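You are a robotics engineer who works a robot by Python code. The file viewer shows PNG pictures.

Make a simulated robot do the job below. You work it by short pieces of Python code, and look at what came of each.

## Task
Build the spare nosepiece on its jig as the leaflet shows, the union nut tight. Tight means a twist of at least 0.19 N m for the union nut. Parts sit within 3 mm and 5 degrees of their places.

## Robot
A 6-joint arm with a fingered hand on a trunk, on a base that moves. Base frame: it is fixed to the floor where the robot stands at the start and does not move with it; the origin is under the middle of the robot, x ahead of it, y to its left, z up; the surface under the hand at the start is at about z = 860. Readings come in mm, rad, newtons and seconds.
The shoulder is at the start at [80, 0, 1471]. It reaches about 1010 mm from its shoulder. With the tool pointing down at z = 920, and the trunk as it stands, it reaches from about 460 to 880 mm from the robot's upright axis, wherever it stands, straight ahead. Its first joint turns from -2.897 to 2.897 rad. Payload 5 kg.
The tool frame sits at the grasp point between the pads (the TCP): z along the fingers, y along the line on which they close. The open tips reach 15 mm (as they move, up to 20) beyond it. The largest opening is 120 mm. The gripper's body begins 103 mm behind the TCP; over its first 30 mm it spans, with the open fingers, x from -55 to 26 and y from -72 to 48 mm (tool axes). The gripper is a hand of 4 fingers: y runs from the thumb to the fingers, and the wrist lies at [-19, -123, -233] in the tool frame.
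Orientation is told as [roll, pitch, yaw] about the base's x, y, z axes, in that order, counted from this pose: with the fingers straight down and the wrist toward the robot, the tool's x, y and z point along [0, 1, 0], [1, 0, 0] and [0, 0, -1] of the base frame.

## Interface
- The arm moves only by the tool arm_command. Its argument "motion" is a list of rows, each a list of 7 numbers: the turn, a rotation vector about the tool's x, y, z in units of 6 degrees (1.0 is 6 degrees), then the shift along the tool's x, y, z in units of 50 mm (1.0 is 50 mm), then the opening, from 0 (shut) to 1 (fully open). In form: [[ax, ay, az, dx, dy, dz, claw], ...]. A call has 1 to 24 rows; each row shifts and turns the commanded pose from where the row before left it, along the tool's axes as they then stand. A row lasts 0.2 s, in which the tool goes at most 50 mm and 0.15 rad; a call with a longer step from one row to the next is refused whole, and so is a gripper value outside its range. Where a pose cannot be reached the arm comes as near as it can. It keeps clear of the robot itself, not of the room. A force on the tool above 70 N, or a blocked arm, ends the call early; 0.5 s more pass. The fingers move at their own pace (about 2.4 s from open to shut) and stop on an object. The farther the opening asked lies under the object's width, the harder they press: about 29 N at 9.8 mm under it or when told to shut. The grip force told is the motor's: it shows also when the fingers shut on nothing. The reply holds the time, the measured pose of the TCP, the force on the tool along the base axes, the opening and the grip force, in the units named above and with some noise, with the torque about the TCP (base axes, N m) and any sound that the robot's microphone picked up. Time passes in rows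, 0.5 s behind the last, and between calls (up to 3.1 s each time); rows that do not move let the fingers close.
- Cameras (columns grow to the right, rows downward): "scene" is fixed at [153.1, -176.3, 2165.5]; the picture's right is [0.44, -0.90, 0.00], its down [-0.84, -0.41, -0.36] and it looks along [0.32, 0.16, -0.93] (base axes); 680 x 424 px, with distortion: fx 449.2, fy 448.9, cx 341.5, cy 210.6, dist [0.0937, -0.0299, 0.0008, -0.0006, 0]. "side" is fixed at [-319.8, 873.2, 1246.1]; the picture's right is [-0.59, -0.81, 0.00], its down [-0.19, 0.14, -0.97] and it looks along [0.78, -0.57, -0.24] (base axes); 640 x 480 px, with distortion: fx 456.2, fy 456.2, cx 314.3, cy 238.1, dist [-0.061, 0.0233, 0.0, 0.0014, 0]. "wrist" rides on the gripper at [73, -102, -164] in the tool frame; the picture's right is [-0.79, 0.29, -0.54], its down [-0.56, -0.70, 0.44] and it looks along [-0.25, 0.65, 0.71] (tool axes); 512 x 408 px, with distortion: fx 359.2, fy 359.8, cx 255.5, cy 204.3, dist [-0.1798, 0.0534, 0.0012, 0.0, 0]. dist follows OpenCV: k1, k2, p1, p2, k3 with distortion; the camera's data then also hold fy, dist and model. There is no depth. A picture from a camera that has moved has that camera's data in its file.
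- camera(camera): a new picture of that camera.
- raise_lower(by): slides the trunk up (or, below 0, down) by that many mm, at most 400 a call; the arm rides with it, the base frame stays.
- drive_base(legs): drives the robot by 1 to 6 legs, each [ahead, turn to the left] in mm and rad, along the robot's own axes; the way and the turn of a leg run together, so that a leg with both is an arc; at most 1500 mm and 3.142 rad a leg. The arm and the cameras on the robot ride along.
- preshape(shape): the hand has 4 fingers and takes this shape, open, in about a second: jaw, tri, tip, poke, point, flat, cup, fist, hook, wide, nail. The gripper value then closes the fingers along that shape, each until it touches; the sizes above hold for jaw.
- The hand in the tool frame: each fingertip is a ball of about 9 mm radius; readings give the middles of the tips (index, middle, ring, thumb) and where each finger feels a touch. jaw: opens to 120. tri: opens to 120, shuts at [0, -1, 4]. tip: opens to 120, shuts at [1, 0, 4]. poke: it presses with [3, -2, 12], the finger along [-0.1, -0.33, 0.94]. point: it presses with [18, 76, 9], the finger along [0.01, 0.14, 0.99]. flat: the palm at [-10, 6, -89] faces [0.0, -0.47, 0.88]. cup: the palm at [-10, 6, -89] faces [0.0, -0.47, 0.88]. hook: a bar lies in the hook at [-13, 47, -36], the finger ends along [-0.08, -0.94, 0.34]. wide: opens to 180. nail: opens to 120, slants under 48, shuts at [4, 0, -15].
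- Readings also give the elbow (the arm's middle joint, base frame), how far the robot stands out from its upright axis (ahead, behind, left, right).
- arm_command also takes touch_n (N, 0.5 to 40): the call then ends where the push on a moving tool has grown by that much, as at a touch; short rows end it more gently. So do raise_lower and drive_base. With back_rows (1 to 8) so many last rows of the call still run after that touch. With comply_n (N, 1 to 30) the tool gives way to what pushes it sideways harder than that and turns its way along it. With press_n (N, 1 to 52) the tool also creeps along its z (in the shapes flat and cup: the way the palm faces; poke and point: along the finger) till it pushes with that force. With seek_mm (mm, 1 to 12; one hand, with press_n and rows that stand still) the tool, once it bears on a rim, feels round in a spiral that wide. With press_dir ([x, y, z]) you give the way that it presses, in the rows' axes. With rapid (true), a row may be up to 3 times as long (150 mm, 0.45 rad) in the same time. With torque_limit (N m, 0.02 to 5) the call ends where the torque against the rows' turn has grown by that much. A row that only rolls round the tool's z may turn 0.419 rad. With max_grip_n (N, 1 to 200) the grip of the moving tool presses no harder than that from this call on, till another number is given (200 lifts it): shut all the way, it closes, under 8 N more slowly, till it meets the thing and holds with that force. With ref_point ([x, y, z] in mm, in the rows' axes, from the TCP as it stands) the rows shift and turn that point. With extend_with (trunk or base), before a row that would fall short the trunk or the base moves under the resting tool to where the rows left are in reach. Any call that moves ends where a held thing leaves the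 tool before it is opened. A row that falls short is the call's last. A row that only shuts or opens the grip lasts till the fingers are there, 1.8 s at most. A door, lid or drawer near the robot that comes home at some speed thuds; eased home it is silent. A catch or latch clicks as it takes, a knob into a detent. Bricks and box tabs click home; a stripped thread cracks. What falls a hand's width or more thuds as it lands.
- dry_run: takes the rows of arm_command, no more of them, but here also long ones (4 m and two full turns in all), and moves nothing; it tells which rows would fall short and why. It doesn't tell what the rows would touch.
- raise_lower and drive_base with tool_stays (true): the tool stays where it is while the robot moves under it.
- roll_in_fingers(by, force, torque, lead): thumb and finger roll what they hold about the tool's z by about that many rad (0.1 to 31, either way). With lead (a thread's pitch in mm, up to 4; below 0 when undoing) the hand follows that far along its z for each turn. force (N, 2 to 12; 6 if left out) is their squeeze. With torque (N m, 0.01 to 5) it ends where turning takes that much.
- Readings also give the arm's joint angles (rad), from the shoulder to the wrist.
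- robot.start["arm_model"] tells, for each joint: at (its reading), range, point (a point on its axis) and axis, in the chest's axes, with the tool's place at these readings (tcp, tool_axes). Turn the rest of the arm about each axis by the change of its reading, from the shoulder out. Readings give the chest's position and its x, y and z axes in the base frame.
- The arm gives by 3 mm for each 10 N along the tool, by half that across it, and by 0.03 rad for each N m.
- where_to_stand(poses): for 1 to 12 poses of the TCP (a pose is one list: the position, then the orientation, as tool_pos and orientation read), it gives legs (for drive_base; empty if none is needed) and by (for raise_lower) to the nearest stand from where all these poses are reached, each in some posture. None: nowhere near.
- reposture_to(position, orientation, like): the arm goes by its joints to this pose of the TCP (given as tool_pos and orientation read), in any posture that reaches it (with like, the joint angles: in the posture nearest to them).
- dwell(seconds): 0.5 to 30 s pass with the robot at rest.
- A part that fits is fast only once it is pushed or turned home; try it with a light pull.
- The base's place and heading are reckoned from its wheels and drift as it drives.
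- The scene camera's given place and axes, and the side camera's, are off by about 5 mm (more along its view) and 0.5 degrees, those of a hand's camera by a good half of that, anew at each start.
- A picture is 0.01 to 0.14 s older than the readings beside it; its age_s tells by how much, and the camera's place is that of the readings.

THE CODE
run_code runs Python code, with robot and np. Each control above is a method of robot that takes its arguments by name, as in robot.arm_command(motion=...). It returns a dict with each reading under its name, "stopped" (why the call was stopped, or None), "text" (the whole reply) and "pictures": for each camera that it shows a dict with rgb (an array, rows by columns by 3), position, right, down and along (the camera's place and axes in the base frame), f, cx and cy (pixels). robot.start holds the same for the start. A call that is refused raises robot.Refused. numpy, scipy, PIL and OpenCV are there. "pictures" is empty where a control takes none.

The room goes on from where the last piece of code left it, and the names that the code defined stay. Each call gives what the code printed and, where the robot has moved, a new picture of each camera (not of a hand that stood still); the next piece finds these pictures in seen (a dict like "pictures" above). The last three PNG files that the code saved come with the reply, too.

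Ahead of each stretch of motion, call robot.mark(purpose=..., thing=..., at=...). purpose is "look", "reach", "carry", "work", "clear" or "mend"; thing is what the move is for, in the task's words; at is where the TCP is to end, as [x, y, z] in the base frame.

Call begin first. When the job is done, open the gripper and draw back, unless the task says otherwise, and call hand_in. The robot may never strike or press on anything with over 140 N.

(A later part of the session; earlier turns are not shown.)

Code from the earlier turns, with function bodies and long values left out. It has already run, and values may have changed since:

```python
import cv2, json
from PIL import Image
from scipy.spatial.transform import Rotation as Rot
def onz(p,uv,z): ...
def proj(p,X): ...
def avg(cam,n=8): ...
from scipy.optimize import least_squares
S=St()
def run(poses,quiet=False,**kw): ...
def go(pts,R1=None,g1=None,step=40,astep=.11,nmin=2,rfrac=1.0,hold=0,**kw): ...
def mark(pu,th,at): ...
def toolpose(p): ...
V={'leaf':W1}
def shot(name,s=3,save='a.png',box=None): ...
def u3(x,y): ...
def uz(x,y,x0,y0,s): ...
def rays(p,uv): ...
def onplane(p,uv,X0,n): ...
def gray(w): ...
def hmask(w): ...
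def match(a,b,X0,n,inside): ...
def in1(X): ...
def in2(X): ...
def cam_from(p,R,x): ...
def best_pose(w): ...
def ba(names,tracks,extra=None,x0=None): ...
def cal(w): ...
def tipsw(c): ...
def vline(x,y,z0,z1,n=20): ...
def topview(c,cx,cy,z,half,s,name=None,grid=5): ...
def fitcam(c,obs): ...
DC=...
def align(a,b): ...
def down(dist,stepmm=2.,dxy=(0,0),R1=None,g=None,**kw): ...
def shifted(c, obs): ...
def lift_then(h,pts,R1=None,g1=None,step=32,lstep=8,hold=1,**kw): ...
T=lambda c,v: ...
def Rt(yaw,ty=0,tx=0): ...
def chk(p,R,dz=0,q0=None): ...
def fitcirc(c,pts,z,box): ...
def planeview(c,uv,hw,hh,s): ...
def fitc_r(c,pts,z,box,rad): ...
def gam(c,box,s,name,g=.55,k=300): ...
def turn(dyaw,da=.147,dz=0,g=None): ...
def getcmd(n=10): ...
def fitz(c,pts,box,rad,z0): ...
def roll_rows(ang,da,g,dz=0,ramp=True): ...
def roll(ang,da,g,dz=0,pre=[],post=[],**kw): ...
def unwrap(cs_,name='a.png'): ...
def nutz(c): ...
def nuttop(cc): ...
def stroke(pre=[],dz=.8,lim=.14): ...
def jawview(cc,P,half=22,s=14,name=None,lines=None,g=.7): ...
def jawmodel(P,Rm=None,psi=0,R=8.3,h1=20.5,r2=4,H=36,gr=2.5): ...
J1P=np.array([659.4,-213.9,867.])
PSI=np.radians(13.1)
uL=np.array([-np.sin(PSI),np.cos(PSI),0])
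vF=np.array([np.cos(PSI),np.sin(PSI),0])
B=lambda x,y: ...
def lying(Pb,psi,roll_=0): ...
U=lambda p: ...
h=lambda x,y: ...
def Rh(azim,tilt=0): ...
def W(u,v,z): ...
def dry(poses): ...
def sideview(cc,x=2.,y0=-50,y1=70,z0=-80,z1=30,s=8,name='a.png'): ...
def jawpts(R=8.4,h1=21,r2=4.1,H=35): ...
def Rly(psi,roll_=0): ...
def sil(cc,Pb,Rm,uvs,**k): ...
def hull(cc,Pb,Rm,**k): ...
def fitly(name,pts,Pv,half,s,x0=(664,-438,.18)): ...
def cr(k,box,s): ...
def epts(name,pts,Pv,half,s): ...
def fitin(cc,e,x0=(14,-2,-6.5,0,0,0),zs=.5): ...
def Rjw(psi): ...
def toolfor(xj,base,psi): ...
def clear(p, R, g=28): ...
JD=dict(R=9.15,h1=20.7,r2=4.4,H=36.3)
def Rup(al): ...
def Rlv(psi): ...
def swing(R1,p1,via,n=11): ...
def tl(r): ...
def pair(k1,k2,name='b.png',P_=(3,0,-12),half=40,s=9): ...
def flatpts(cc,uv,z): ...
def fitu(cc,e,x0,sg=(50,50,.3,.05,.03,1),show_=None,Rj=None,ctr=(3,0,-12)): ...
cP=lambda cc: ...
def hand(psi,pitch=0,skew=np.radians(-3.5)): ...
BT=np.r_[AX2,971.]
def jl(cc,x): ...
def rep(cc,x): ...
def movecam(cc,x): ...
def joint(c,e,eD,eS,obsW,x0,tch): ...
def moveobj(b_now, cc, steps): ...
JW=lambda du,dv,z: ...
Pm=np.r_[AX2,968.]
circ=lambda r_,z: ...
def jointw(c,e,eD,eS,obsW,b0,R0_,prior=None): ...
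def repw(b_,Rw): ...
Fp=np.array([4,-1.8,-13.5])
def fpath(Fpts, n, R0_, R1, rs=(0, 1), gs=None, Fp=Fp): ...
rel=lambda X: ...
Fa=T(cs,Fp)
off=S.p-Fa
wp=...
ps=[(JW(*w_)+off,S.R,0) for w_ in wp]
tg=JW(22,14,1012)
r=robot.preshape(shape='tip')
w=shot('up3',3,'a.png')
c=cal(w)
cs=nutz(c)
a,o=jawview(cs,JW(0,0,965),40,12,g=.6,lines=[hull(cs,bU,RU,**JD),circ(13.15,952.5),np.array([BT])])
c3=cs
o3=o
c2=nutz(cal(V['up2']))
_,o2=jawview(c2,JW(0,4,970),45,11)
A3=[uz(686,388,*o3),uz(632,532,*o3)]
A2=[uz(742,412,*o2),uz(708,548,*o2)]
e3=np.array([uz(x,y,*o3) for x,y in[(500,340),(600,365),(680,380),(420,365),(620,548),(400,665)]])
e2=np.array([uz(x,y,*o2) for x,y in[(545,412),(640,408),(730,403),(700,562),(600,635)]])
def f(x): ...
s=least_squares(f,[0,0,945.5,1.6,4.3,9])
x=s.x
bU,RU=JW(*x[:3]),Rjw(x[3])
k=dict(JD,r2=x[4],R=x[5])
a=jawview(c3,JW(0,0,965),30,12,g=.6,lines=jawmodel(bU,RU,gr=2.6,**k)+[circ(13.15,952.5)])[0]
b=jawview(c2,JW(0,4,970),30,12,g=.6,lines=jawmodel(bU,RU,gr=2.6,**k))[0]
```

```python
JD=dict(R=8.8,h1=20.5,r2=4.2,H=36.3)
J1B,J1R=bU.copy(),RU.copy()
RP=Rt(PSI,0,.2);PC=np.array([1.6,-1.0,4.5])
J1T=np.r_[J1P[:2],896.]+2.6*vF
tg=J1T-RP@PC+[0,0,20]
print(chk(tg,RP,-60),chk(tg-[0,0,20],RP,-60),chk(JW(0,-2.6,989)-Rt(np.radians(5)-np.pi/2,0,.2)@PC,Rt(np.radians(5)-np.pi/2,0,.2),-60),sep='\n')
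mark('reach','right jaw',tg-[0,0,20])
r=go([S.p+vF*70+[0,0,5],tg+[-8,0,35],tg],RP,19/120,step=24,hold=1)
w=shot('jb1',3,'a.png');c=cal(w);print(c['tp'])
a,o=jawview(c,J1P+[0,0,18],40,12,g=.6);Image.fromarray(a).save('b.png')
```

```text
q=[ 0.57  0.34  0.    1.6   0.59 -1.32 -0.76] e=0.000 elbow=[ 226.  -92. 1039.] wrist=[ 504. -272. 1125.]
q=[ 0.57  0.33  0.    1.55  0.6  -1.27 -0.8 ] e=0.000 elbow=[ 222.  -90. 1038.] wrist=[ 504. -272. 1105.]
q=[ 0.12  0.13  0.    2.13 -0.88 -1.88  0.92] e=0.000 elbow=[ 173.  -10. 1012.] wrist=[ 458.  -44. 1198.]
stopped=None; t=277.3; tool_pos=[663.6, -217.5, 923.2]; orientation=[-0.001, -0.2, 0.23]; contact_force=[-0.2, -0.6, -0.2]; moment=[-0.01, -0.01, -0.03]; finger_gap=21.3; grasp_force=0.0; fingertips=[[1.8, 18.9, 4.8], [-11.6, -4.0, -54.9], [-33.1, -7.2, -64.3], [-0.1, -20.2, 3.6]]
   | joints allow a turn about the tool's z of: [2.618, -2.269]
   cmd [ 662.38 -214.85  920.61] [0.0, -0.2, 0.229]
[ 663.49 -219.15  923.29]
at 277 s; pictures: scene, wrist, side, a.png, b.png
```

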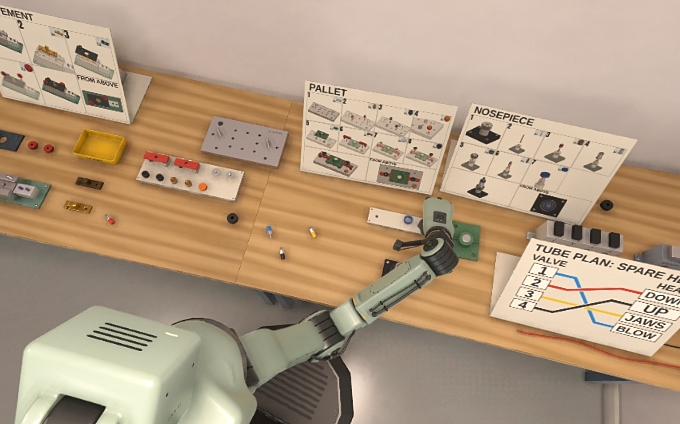

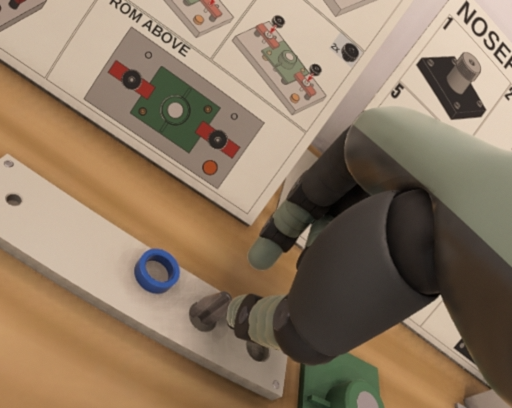

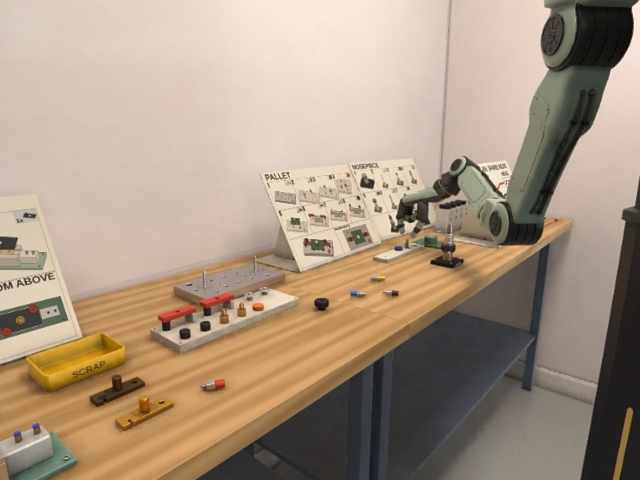

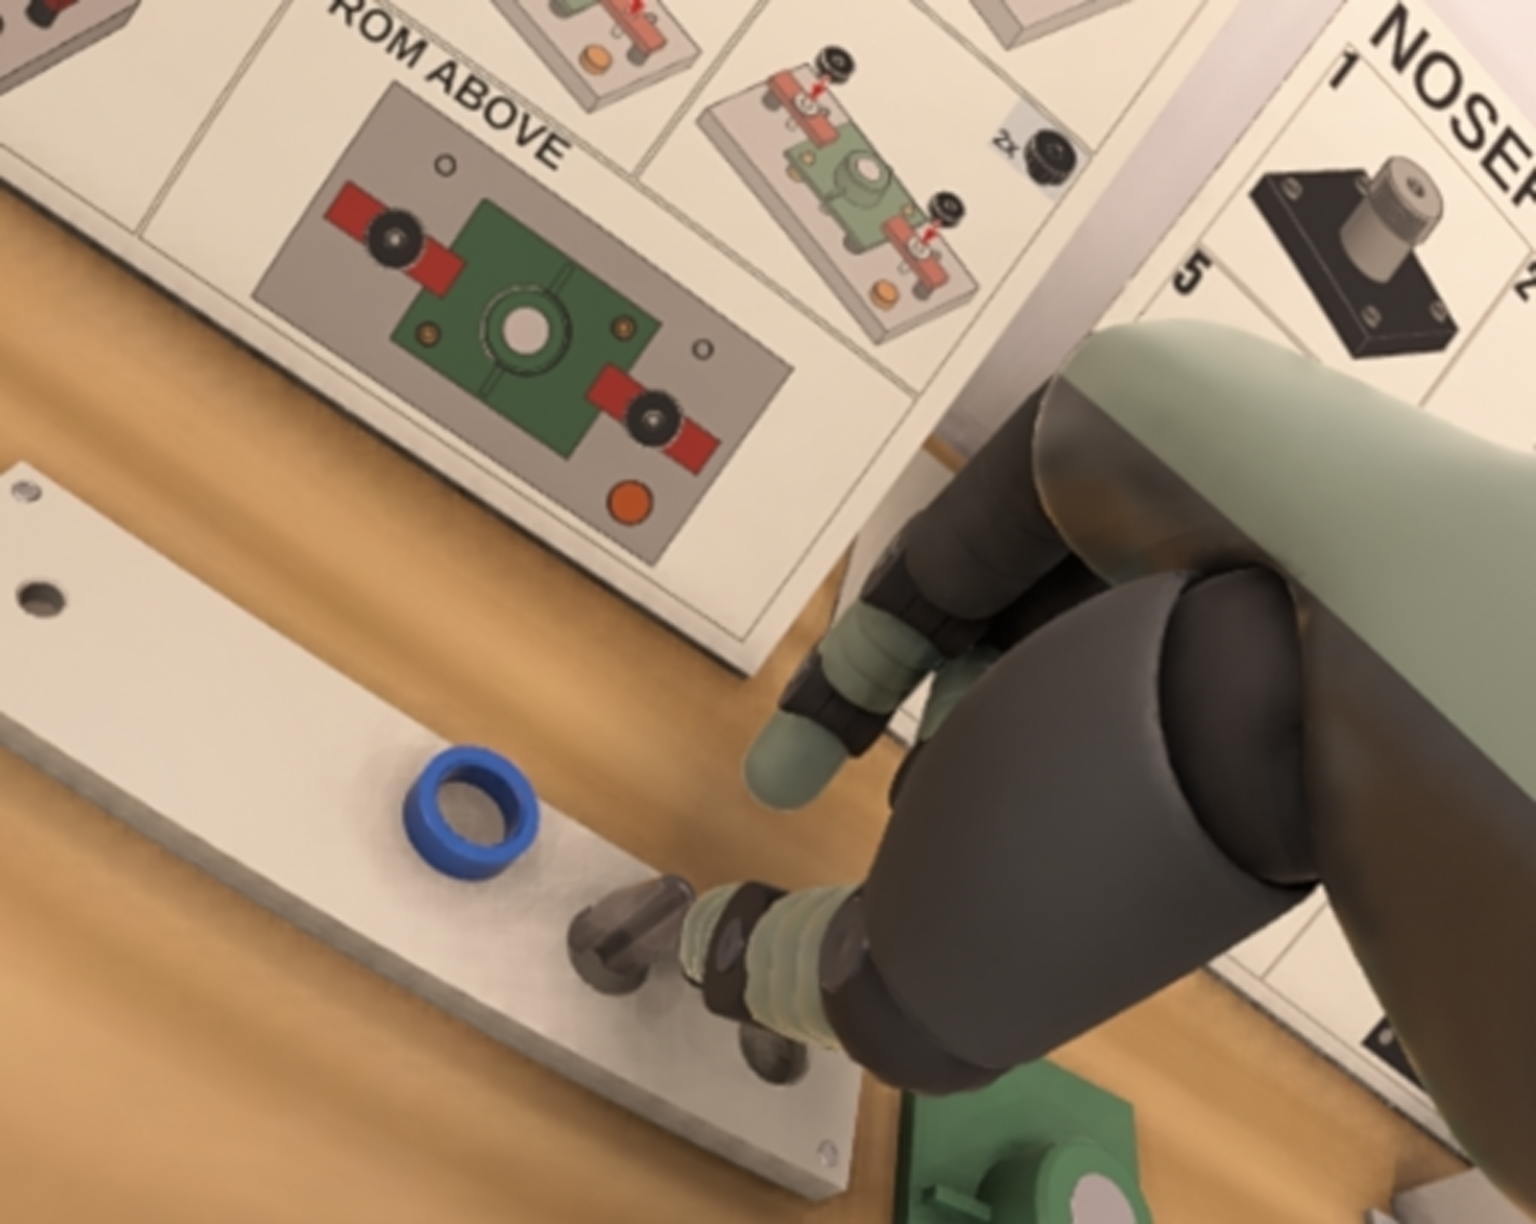

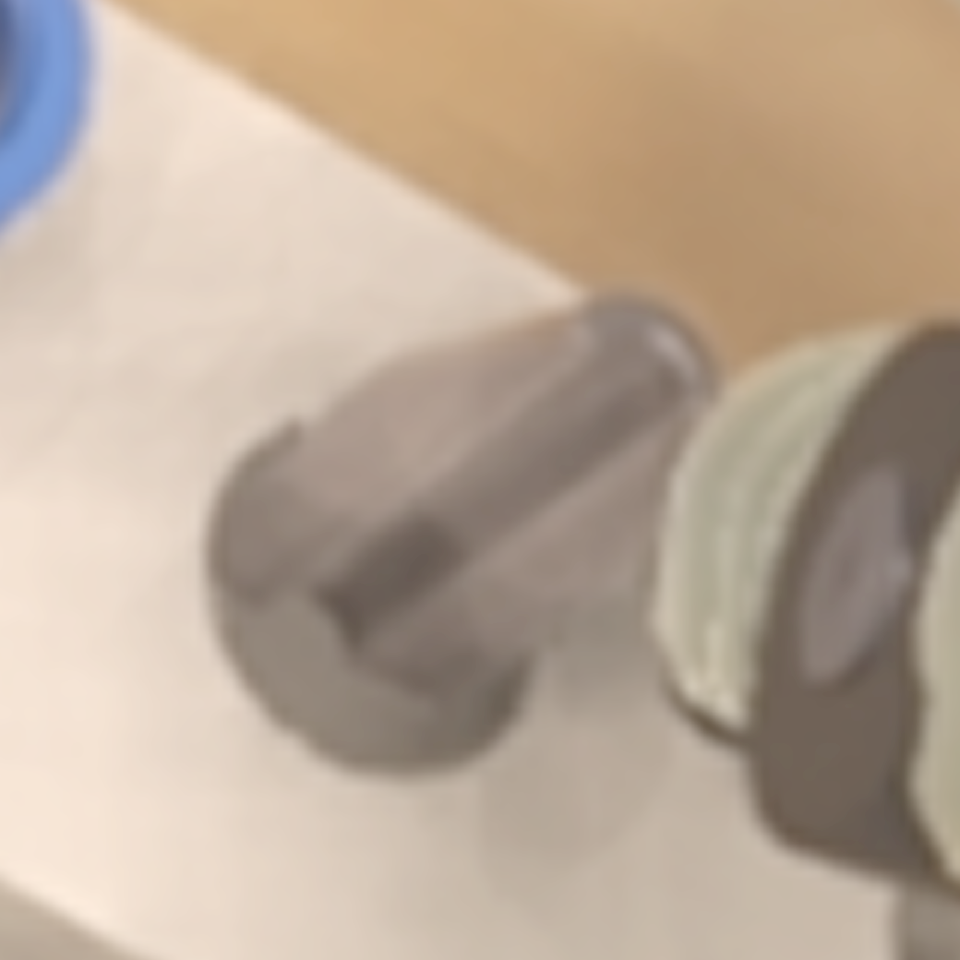

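```python
cA=cal(V['jb1']);_,oA=jawview(cA,J1P+[0,0,18],40,12)
cB=cal(V['pk4']);_,oB=jawview(cB,J1P+[0,0,15],34,12)
fa=lambda L,o_:np.array([uz(x,y,*o_) for x,y in L])
rimA=fa([(295,420),(235,470),(207,550),(225,640),(290,730),(390,775),(480,750),(530,670)],oA)
rimB=fa([(150,372),(103,480),(105,610),(170,720),(270,785),(390,803),(510,770),(600,680),(650,550)],oB)
def f(x):
    b=x[:3];Rw=Rjw(x[3]);cb=movecam(cB,np.r_[x[4:7],0,0,0]);hc=x[7:9];rr=x[9];H=x[10];r2=x[11];gr=x[12]
    Pt=lambda y,z:b+Rw@[0,y,z]
    o_=[proj(cA,Pt(r2,H))-fa([(578,312)],oA)[0],proj(cA,Pt(-r2,H))-fa([(718,398)],oA)[0],proj(cA,Pt(gr,0))-fa([(265,603)],oA)[0],proj(cA,Pt(-gr,0))-fa([(352,648)],oA)[0],
        proj(cb,Pt(r2,H))-fa([(378,228)],oB)[0],proj(cb,Pt(-r2,H))-fa([(655,320)],oB)[0],proj(cb,Pt(gr,0))-fa([(272,545)],oB)[0],proj(cb,Pt(-gr,0))-fa([(412,590)],oB)[0]]
    rim=[(np.linalg.norm(onz(cc,uv,872)[:2]-hc)-rr)*1.7 for cc,L in((cA,rimA),(cb,rimB)) for uv in L]
    return np.r_[np.ravel(o_)/.5,np.array(rim)/.5,x[4:7]/1.5,(H-36.3)/.5]
s=least_squares(f,[659.4,-213.9,865.5,PSI,0,0,0,659.4,-213.9,10,36.3,4.2,2.6]);x=s.x;print(x,np.degrees(x[3]),s.fun.round(1),'top',x[2]+x[10]);print(np.sqrt(np.diag(np.linalg.inv(s.jac.T@s.jac))).round(2))
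J2B,J2A,J2H=x[:3].copy(),x[3],x[10]
print('top in tool',cA['tR'].T@(J2B+[0,0,J2H]-cA['tp']))
Image.fromarray(jawview(cA,J1P+[0,0,18],40,12,g=.6,lines=jawmodel(J2B,None,J2A,gr=x[12],**dict(JD,H=J2H,r2=x[11])))[0]).save('b.png')
```

```text
[ 659.48 -214.06  864.65    0.24    0.48    0.42    0.98  658.93 -214.62   10.09   35.78    4.51    2.79] 13.945962232685908 [-0.   0.6  1.4  0.7 -0.4 -0.  -0.7  0.3  0.4 -0.3 -0.4 -0.5 -0.3 -0.  -0.2 -0.2  0.4 -0.6 -0.2 -0.2  0.5  0.9  0.4 -0.1  0.5 -0.2  0.  -0.  -0.2
 -0.3 -0.2 -0.9  0.3  0.3  0.3  0.7 -1. ] top 900.4276994378165
[0.43 0.15 0.7  0.02 0.38 0.15 1.14 0.18 0.12 0.1  0.33 0.12 0.14]
top in tool [ 5.9  -7.29 21.83]
at 277 s; pictures: b.png
```

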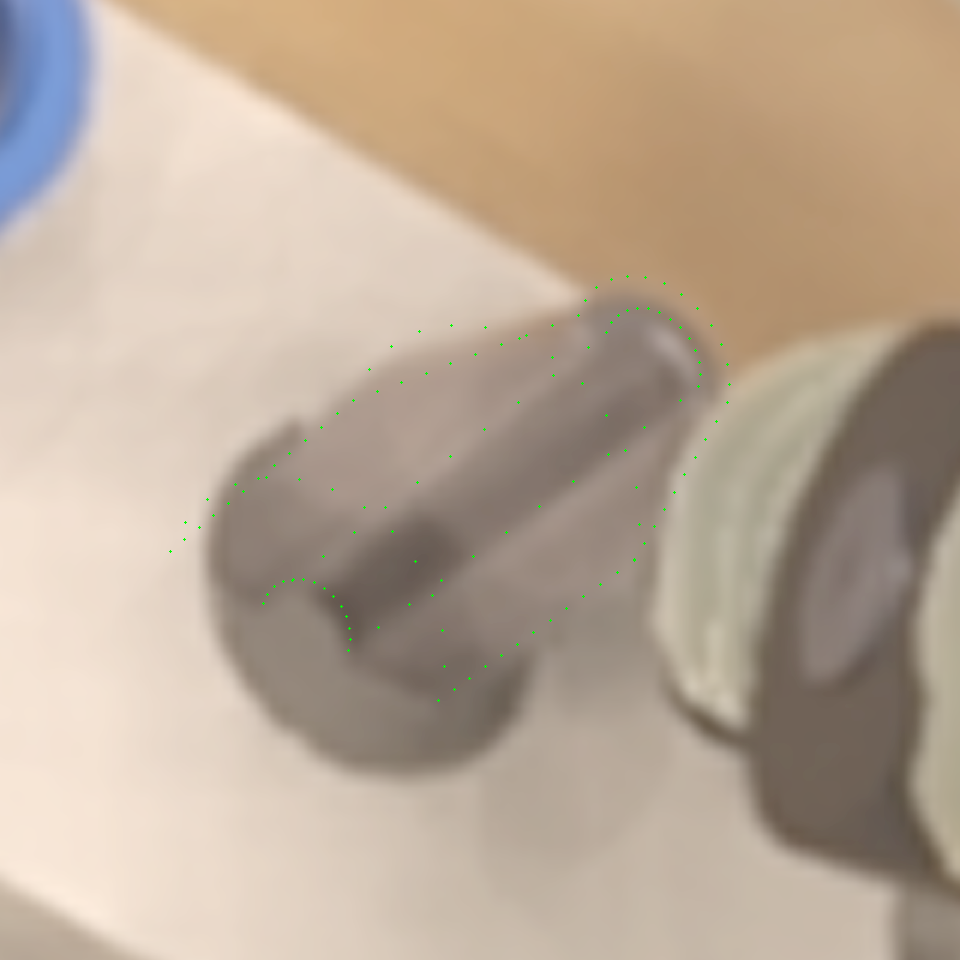

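```python
def cmdfor(cc,ptool,pworld,R1):
    # commanded pose that brings tool point ptool to pworld with true orientation R1
    Rr=R1@cc['tR'].T;return S.p+(np.array(pworld)-R1@ptool-cc['tp']),Rr@S.R
nJ=np.array([np.cos(J2A),np.sin(J2A),0]);ET=np.array([.1,-10.9,3.9])
RP2=Rt(J2A-np.radians(7),0,.2)
ETW=np.r_[J2B[:2],895.0]-6.5*nJ
p1,R1=cmdfor(cA,ET,ETW,RP2);print(p1-S.p)
r=go([np.r_[p1[:2],p1[2]+14],p1],R1,step=8,hold=1)
w=shot('jb2',3,None);c=cal(w);print(T(c,ET)-ETW,r['tool_pos']-c['tp'])
a,o=jawview(c,J2B+[0,0,22],40,12,g=.6,lines=jawmodel(J2B,None,J2A,gr=2.8,**dict(JD,H=J2H,r2=4.5)));Image.fromarray(a).save('b.png')
```

```text
[ -0.47   4.62 -22.3 ]
stopped=None; t=278.5; tool_pos=[663.0, -211.0, 899.5]; orientation=[0.006, -0.198, 0.122]; contact_force=[-1.4, 0.8, -0.5]; moment=[0.01, 0.01, 0.04]; finger_gap=21.3; grasp_force=0.0; fingertips=[[1.8, 18.9, 4.8], [-11.6, -4.0, -54.9], [-33.1, -7.2, -64.3], [-0.1, -20.2, 3.6]]
   | joints allow a turn about the tool's z of: [2.793, -2.443]
   cmd [ 661.91 -210.23  898.31] [0.001, -0.197, 0.121]
[-0.35  2.62 -2.67] [0.33 0.92 1.18]
at 279 s; pictures: scene, wrist, side, b.png
```

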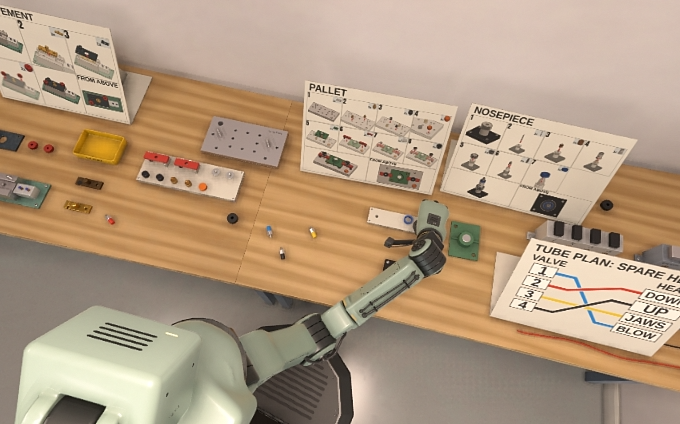

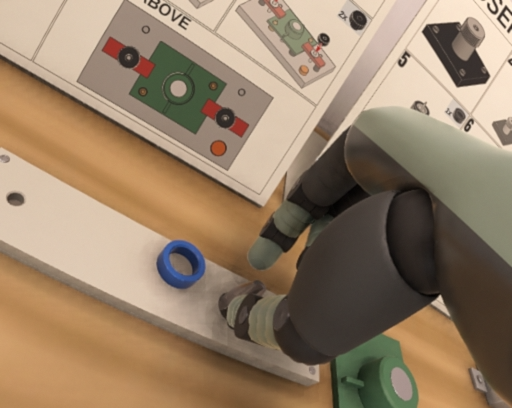

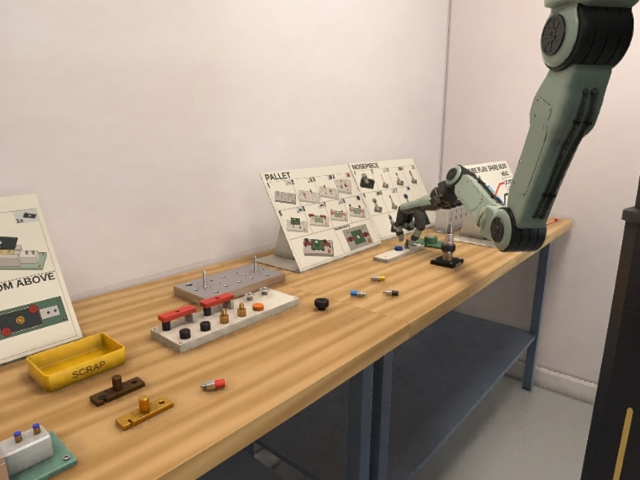

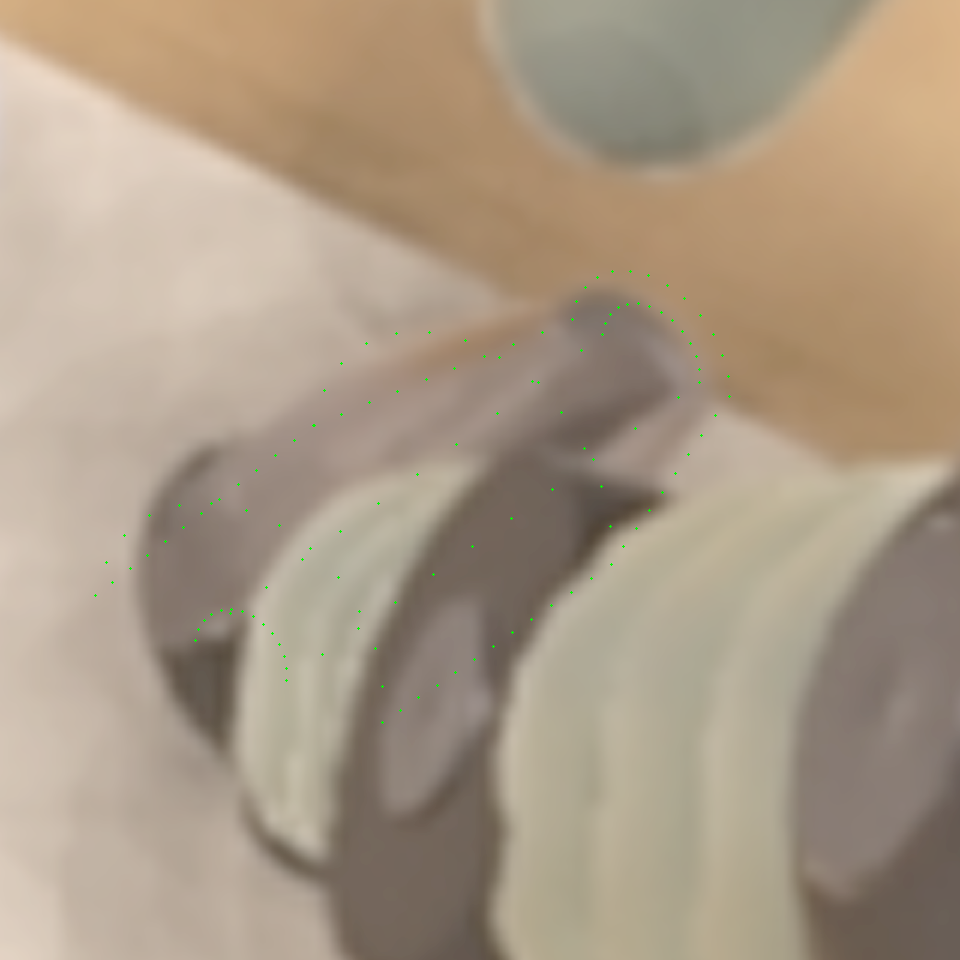

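```python
LM={'sLT':W(612,-186,872),'sLB':W(573,-186,872),'hole':W(592.5,-209,872),'sRT':W(612,-421.5,872),'sRB':W(573,-421.5,872),'ring':np.array([658.4,-172.4,882.3])}
cu=cal(V['up3'])
LM['sLT']=onz(cu,u3(421,445),872);LM['sLB']=onz(cu,u3(376,522),872);LM['hole']=onz(cu,u3(448,511),872)
names=['jb2','jb1','up3','up2','pk4','pk3'];CC={k:cal(V[k]) for k in names};tiles=[];OO={}
for k in names:
    row=[]
    for n_,X in LM.items():
        hf=30 if n_=='ring' else 10;u_=proj(CC[k],X)
        if 2<u_[0]<510 and 2<u_[1]<406: im,oo=jawview(CC[k],X,hf,100//hf if hf==10 else 200/60,g=1) if hf==10 else (None,None)
        else: im,oo=np.zeros((200,200,3),np.uint8),None
        if im is None: continue
        OO[k,n_]=oo;row.append(im)
    tiles.append(np.hstack(row[:5]))
Image.fromarray(np.vstack(tiles)).save('a.png')
```

```text
at 279 s; pictures: a.png
```

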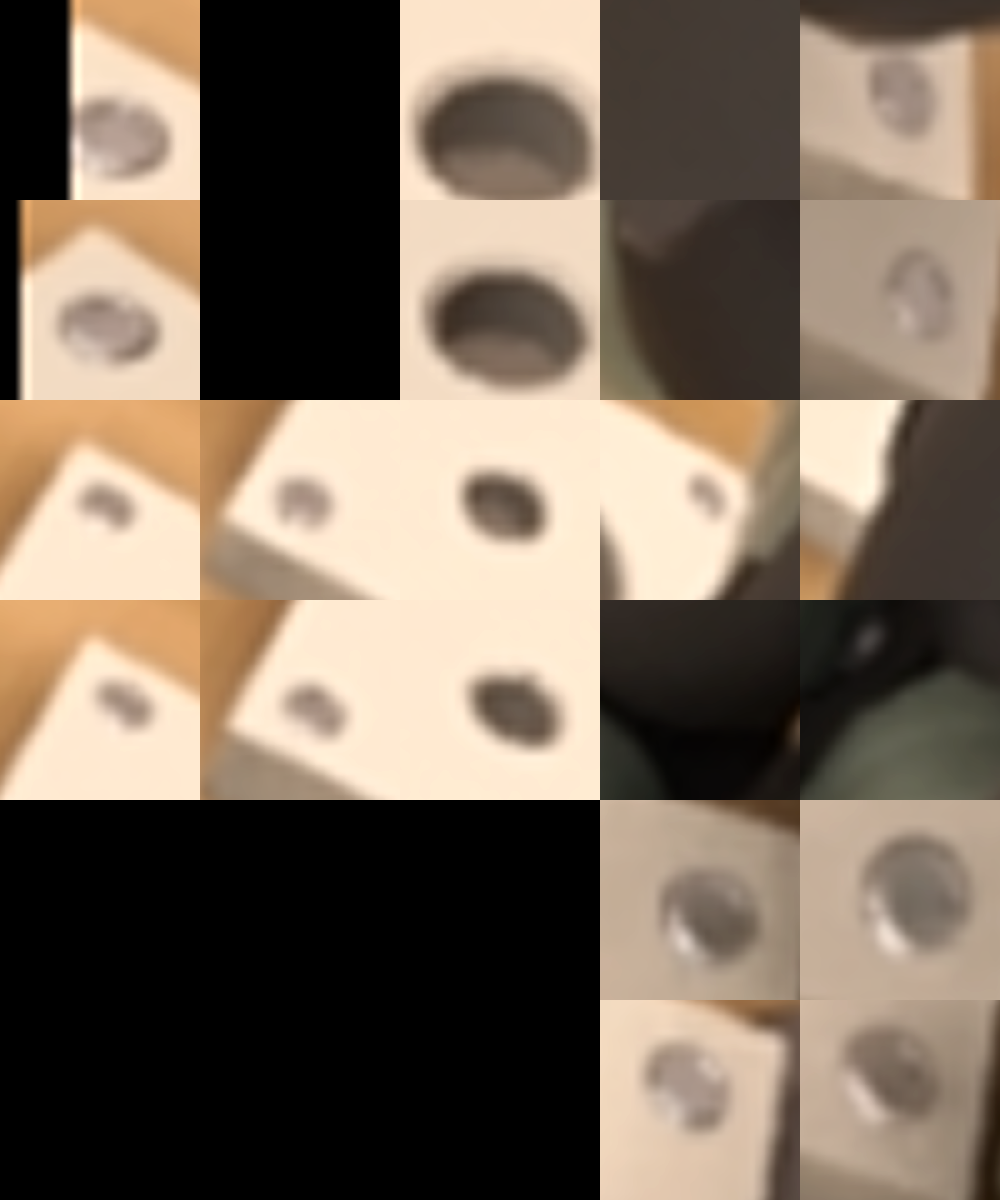

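```python
pk={('jb2','sLT'):(122,139),('jb2','hole'):(106,140),('jb2','sRB'):(102,96),('jb1','sLT'):(108,129),('jb1','hole'):(107,129),('jb1','sRB'):(120,97),
('up3','sLT'):(106,108),('up3','sLB'):(104,103),('up3','hole'):(104,106),('up3','sRT'):(106,97),('up2','sLT'):(124,106),('up2','sLB'):(114,113),('up2','hole'):(115,111),
('pk4','sRT'):(110,118),('pk4','sRB'):(117,96),('pk3','sRT'):(87,88),('pk3','sRB'):(90,75)}
ob=[(k,n_,uz(*v,*OO[k,n_])) for (k,n_),v in pk.items()]
ln=['sLT','sLB','hole','sRT','sRB']
_,oC=jawview(CC['jb2'],J2B+[0,0,22],40,12)
jo=[('jb1',(1,'r',1),fa([(578,312)],oA)[0]),('jb1',(-1,'r',1),fa([(718,398)],oA)[0]),('jb1',(1,'g',0),fa([(265,603)],oA)[0]),('jb1',(-1,'g',0),fa([(352,648)],oA)[0]),
('pk4',(1,'r',1),fa([(378,228)],oB)[0]),('pk4',(-1,'r',1),fa([(655,320)],oB)[0]),('pk4',(1,'g',0),fa([(272,545)],oB)[0]),('pk4',(-1,'g',0),fa([(412,590)],oB)[0]),
('jb2',(1,'r',1),fa([(553,312)],oC)[0]),('jb2',(-1,'r',1),fa([(706,402)],oC)[0]),('jb2',(1,'g',0),fa([(192,645)],oC)[0])]
def unp(x):
    cams={k:movecam(CC[k],x[6*i:6*i+6]) for i,k in enumerate(names)};y=x[36:];L_={n_:np.r_[y[2*i:2*i+2],872.] for i,n_ in enumerate(ln)};return cams,L_,y[10:]
def f(x):
    cams,L_,j=unp(x);Rw=Rjw(j[3])
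    return np.r_[np.ravel([(proj(cams[k],L_[n_])-uv)/.4 for k,n_,uv in ob]),np.ravel([(proj(cams[k],j[:3]+Rw@[0,s_*(j[5] if t_=='r' else j[6]),z_*j[4]])-uv)/.5 for k,(s_,t_,z_),uv in jo]),(x[:36].reshape(6,6)/[1,1,1,.004,.004,.004]).ravel(),(j[4]-36.2)/.5,(j[3]-J2A)/.05]
s=least_squares(f,np.r_[np.zeros(36),np.ravel([LM[n_][:2] for n_ in ln]),J2B,J2A,36,4.5,2.8]);cams,L_,j=unp(s.x);print(s.x[:36].reshape(6,6)[:,:3],j,s.fun[:56].round(1))
cq=cams['jb2'];J2B,J2A,J2H=j[:3].copy(),j[3],j[4];nJ=np.array([np.cos(J2A),np.sin(J2A),0])
ETW=J2B+[0,0,J2H-5.5]-6.5*nJ;print('ET error',T(cq,ET)-ETW,'top in tool',cq['tR'].T@(J2B+[0,0,J2H]-cq['tp']))
```

```text
[[ 0.12  0.2   0.69]
 [ 0.32  0.43 -0.3 ]
 [ 0.14 -0.53 -0.59]
 [-0.41  0.19 -0.31]
 [ 0.    0.92  1.2 ]
 [-0.17 -1.21  0.24]] [ 659.39 -213.38  864.97    0.23   35.6     4.51    2.72] [-0.5 -0.1  0.3 -0.  -0.2 -0.4  0.4  0.2 -0.3 -0.4  0.1 -0.9  0.5 -0.2  0.2  0.  -0.1  0.5 -0.5 -0.1 -0.1 -0.  -0.1 -0.   0.1  0.2 -0.2 -0.1  0.4
  0.9  0.4  0.1 -0.2  0.  -0.4  0.2  1.1  0.7 -0.2 -0.1 -0.9  0.3  0.3 -0.3 -0.6 -0.1  0.3 -0.2 -0.3 -0.4  0.4  1.4  1.1 -0.5 -1.1 -0.6]
ET error [-0.12  2.04 -2.06] top in tool [-1.21 -3.19 -2.25]
at 279 s; pictures: none, as the robot has not moved
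```

```python
r=go([S.p+[.1,-2.3,2.3]],nmin=2,hold=1)
w=shot('jb3',3,None);c=cal(w)
def track(k_from,k_to,uv,hf=9,sr=14):
    g0=gray(V[k_from]).astype(np.float32);g1=gray(V[k_to]).astype(np.float32);s_=8
    t=cv2.resize(cv2.getRectSubPix(g0,(2*hf+1,2*hf+1),tuple(map(float,uv))),None,fx=s_,fy=s_,interpolation=cv2.INTER_CUBIC)
    b=cv2.resize(cv2.getRectSubPix(g1,(2*(hf+sr)+1,2*(hf+sr)+1),tuple(map(float,uv))),None,fx=s_,fy=s_,interpolation=cv2.INTER_CUBIC)
    m=cv2.matchTemplate(b,t,cv2.TM_CCOEFF_NORMED);_,v,_,l=cv2.minMaxLoc(m);return np.array(uv)+np.array(l)/s_-sr,round(v,2)
def reg(cq,k_from,k_to,pts):
    o_=[]
    for X,hf in pts:
        uv,v=track(k_from,k_to,proj(cq,X),hf)
        if v>.8: o_.append((X,uv))
        else: print('lost',X,v)
    cc=cal(V[k_to]);s=least_squares(lambda x:np.r_[np.ravel([(proj(movecam(cq,x),X)-uv)/.25 for X,uv in o_]),(cq['tp']+x[:3]-cc['tp'])/1.5,(x[3:]-Rot.from_matrix(cc['tR']@cq['tR'].T).as_rotvec())/.004],np.zeros(6))
    d=movecam(cq,s.x);d['rgb']=cc['rgb'];print('moved',s.x[:3],s.fun[:-6].round(1));return d
TRP=[(L_['hole'],10),(L_['sRB'],5),(np.array([658.4,-172.4,880.]),26),(J2B+[0,0,J2H]+2*nJ,7)]
cq3=reg(cq,'jb2','jb3',TRP);print('ET error',T(cq3,ET)-ETW)
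a,o=jawview(cq3,J2B+[0,0,22],40,12,g=.6,lines=jawmodel(J2B,None,J2A,gr=2.8,**dict(JD,H=J2H,r2=4.5)));Image.fromarray(a).save('b.png')
```

```text
stopped=None; t=279.3; tool_pos=[663.6, -213.3, 902.7]; orientation=[0.004, -0.198, 0.122]; contact_force=[0.9, 0.7, 0.1]; moment=[0.0, -0.03, -0.01]; finger_gap=21.3; grasp_force=0.2; fingertips=[[1.8, 18.9, 4.8], [-11.6, -4.0, -54.9], [-33.1, -7.2, -64.3], [-0.1, -20.2, 3.6]]
   | joints allow a turn about the tool's z of: [2.793, -2.443]
   cmd [ 662.01 -212.53  900.61] [0.001, -0.197, 0.121]
lost [ 654.78 -280.61  872.  ] 0.76
moved [ 0.27 -2.48  3.43] [-0.1  0.1  0.4 -0.6 -0.3  0.4]
ET error [ 0.16 -0.42  1.36]
at 279 s; pictures: scene, wrist, side, b.png
```

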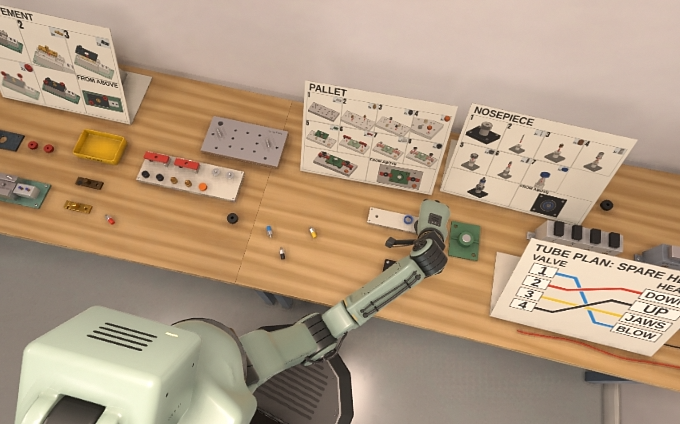

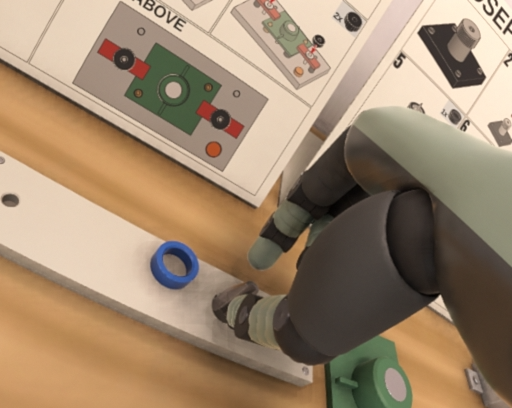

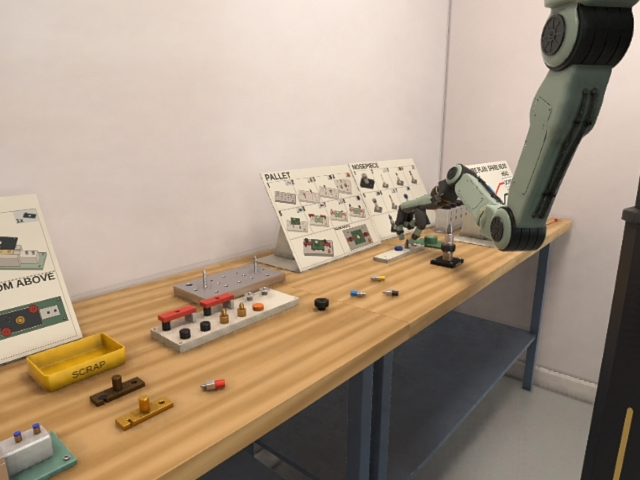

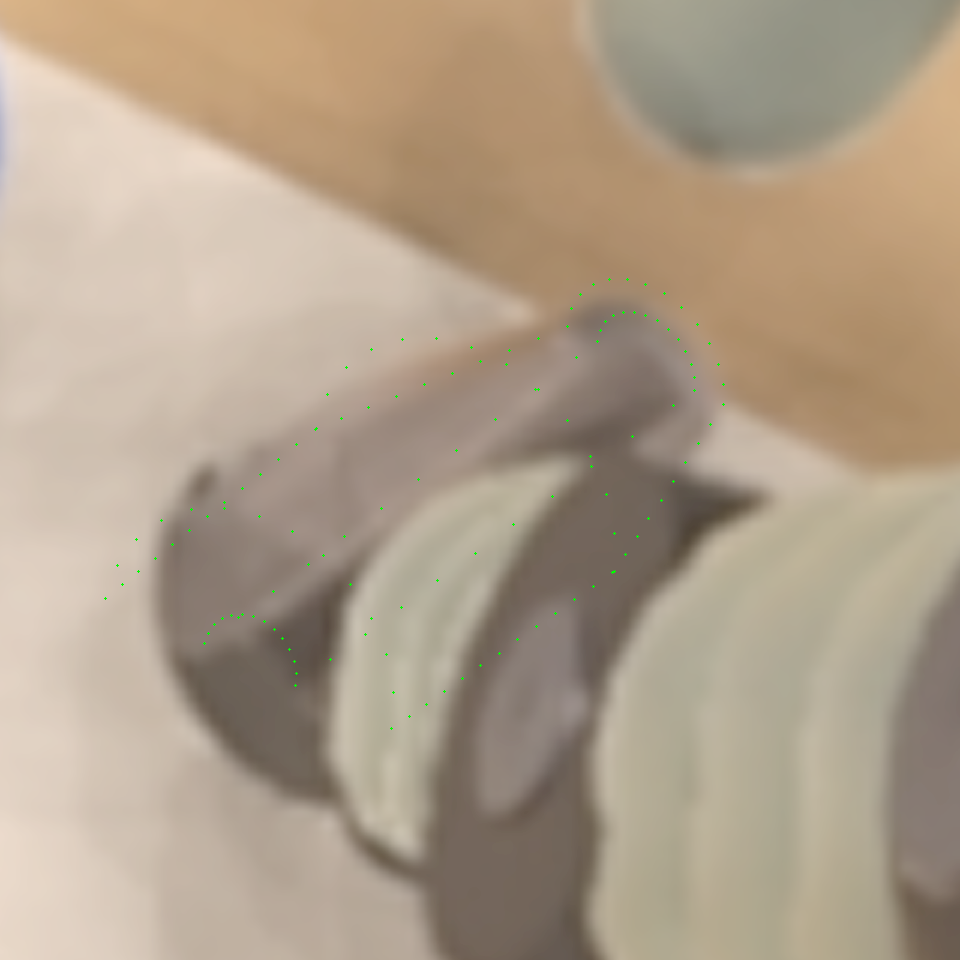

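```python
p1=S.p+[0,.2,-1.6]
r=run([(p1,S.R,S.g),(p1,S.R,S.g),(p1,S.R,0),(p1,S.R,0)],max_grip_n=4)
w=shot('jb4',3,None);c=cal(w)
cq4=reg(cq3,'jb3','jb4',TRP[:3]);print('ET error',T(cq4,ET)-ETW)
a,o=jawview(cq4,J2B+[0,0,22],40,12,g=.6,lines=jawmodel(J2B,None,J2A,gr=2.8,**dict(JD,H=J2H,r2=4.5)));Image.fromarray(a).save('b.png')
if 'touch' in r:
    print(r['touch'])
```

```text
stopped=None; t=281.7; tool_pos=[663.1, -212.7, 900.5]; orientation=[0.004, -0.198, 0.122]; contact_force=[-0.4, 0.2, -0.7]; moment=[-0.02, -0.02, 0.0]; finger_gap=3.2; grasp_force=3.5; fingertips=[[2.6, 9.1, 4.9], [-10.5, -4.2, -64.2], [-32.9, -7.0, -73.6], [0.0, -10.8, 3.5]]
   | mean force: [0.15, -0.05, 0.12]
   | touch: [[1.8, 2.4, 5.1], -, -, [1.8, -3.1, 4.5]]
   | joints allow a turn about the tool's z of: [2.793, -2.443]
   cmd [ 662.01 -212.33  899.01] [0.001, -0.197, 0.121]
lost [ 654.78 -280.61  872.  ] 0.76
moved [-0.24  0.88 -2.43] [-0.   0.   0.1 -0. ]
ET error [-0.08  0.45 -1.07]
[[1.8, 2.4, 5.1], None, None, [1.8, -3.1, 4.5]]
at 282 s; pictures: scene, wrist, side, b.png
```

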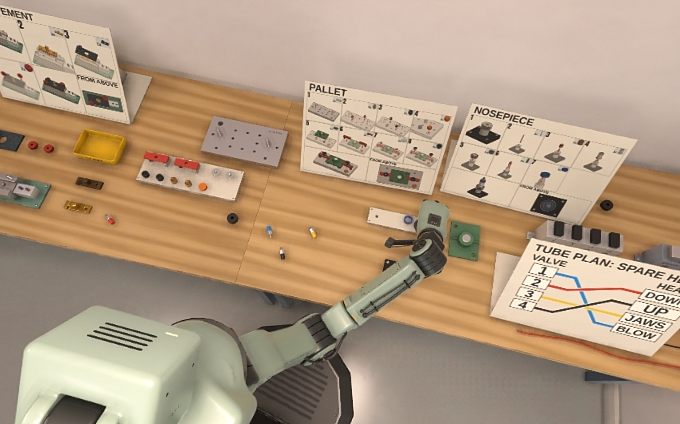

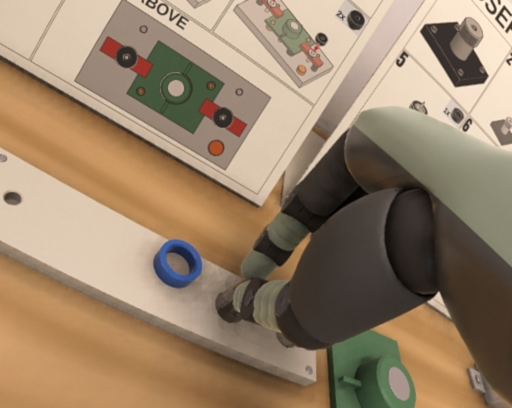

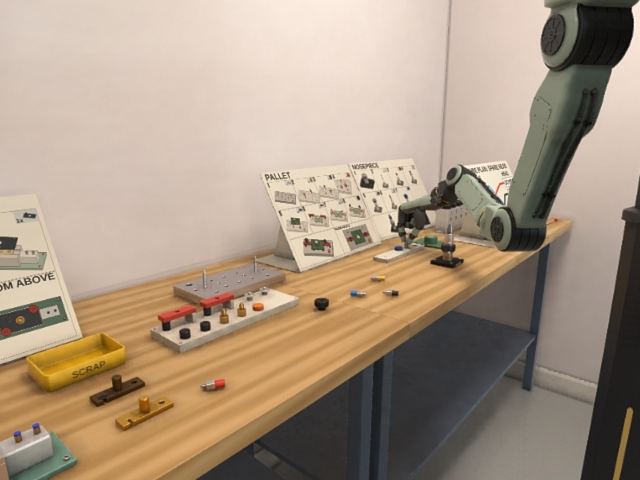

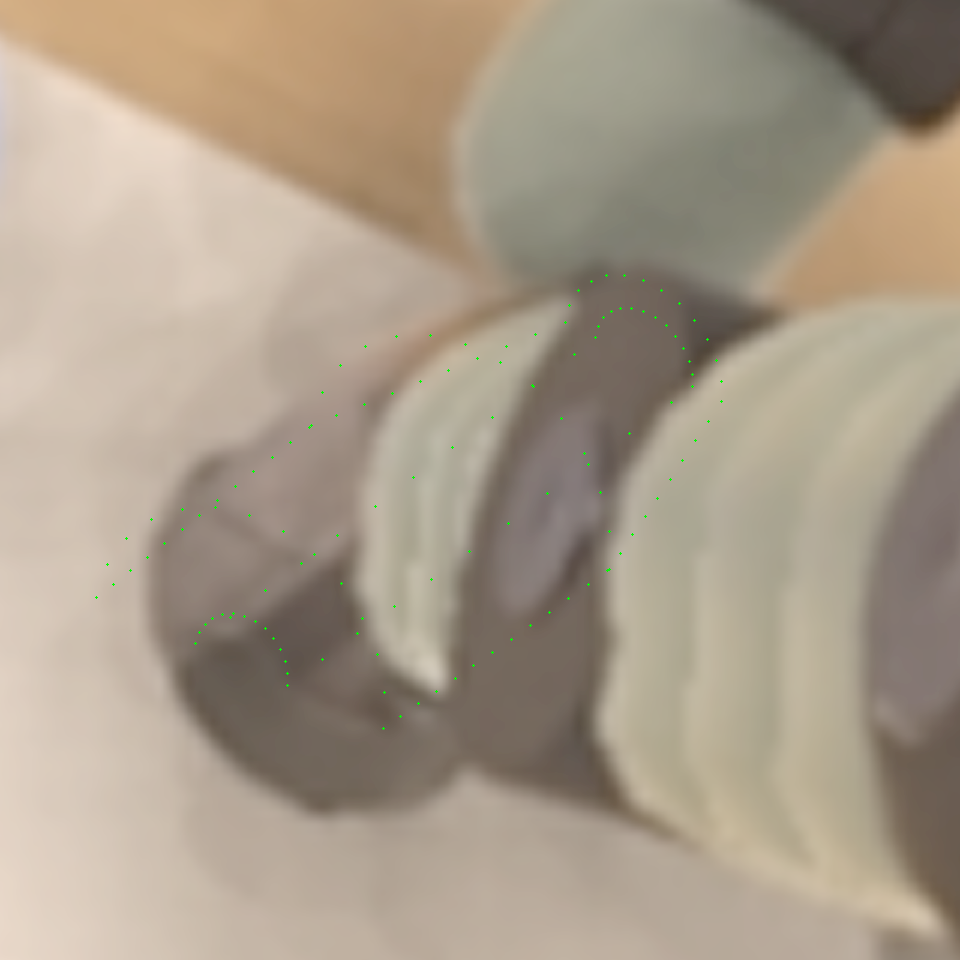

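```python
mark('carry','right jaw',S.p+[0,0,4])
p0=S.p.copy()
r=run([(p0+[0,0,1.5],S.R,0),(p0+[0,0,3.2],S.R,0)])
shot('jb5',3,None)
for i in range(3):
    r=robot.dwell(seconds=3);S.r=r;print(tl(r))
    if 'touch' not in r: break
shot('jb6',3,None);pair('jb5','jb6',P_=(1,-4,22),half=30,s=12)
```

```text
stopped=None; t=282.4; tool_pos=[662.0, -212.3, 903.9]; orientation=[0.004, -0.198, 0.122]; contact_force=[0.1, 0.7, -0.2]; moment=[0.04, 0.05, 0.0]; finger_gap=3.2; grasp_force=4.3; fingertips=[[2.6, 9.1, 4.9], [-10.9, -4.5, -64.9], [-33.0, -6.6, -74.5], [0.0, -10.8, 3.5]]
   | touch: [[1.8, 1.7, 4.7], -, -, [1.5, -3.0, 5.3]]
   | joints allow a turn about the tool's z of: [2.618, -2.443]
   cmd [ 662.01 -212.33  902.21] [0.001, -0.197, 0.121]
['t: 285.4', 'finger_gap: 3.2', 'grasp_force: 4.1', 'fingertips: [[2.6, 9.1, 4.9], [-10.9, -4.5, -64.9], [-33.0, -6.6, -74.5], [0.0, -10.8, 3.5]]', 'touch: [[2.0, 1.9, 4.6], -, -, [0.9, -3.5, 5.0]]']
['t: 288.4', 'finger_gap: 3.1', 'grasp_force: 4.1', 'fingertips: [[2.6, 9.1, 4.9], [-10.9, -4.5, -64.9], [-33.0, -6.6, -74.5], [0.0, -10.8, 3.5]]', 'touch: [[1.9, 1.6, 4.3], -, -, [0.9, -3.2, 5.1]]']
['t: 291.4', 'finger_gap: 3.1', 'grasp_force: 4.1', 'fingertips: [[2.6, 9.1, 4.9], [-10.9, -4.5, -64.9], [-33.0, -6.6, -74.5], [0.0, -10.8, 3.5]]', 'touch: [[2.1, 1.0, 5.2], -, -, [1.4, -3.2, 5.0]]']
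at 291 s; pictures: scene, wrist, side, b.png
```

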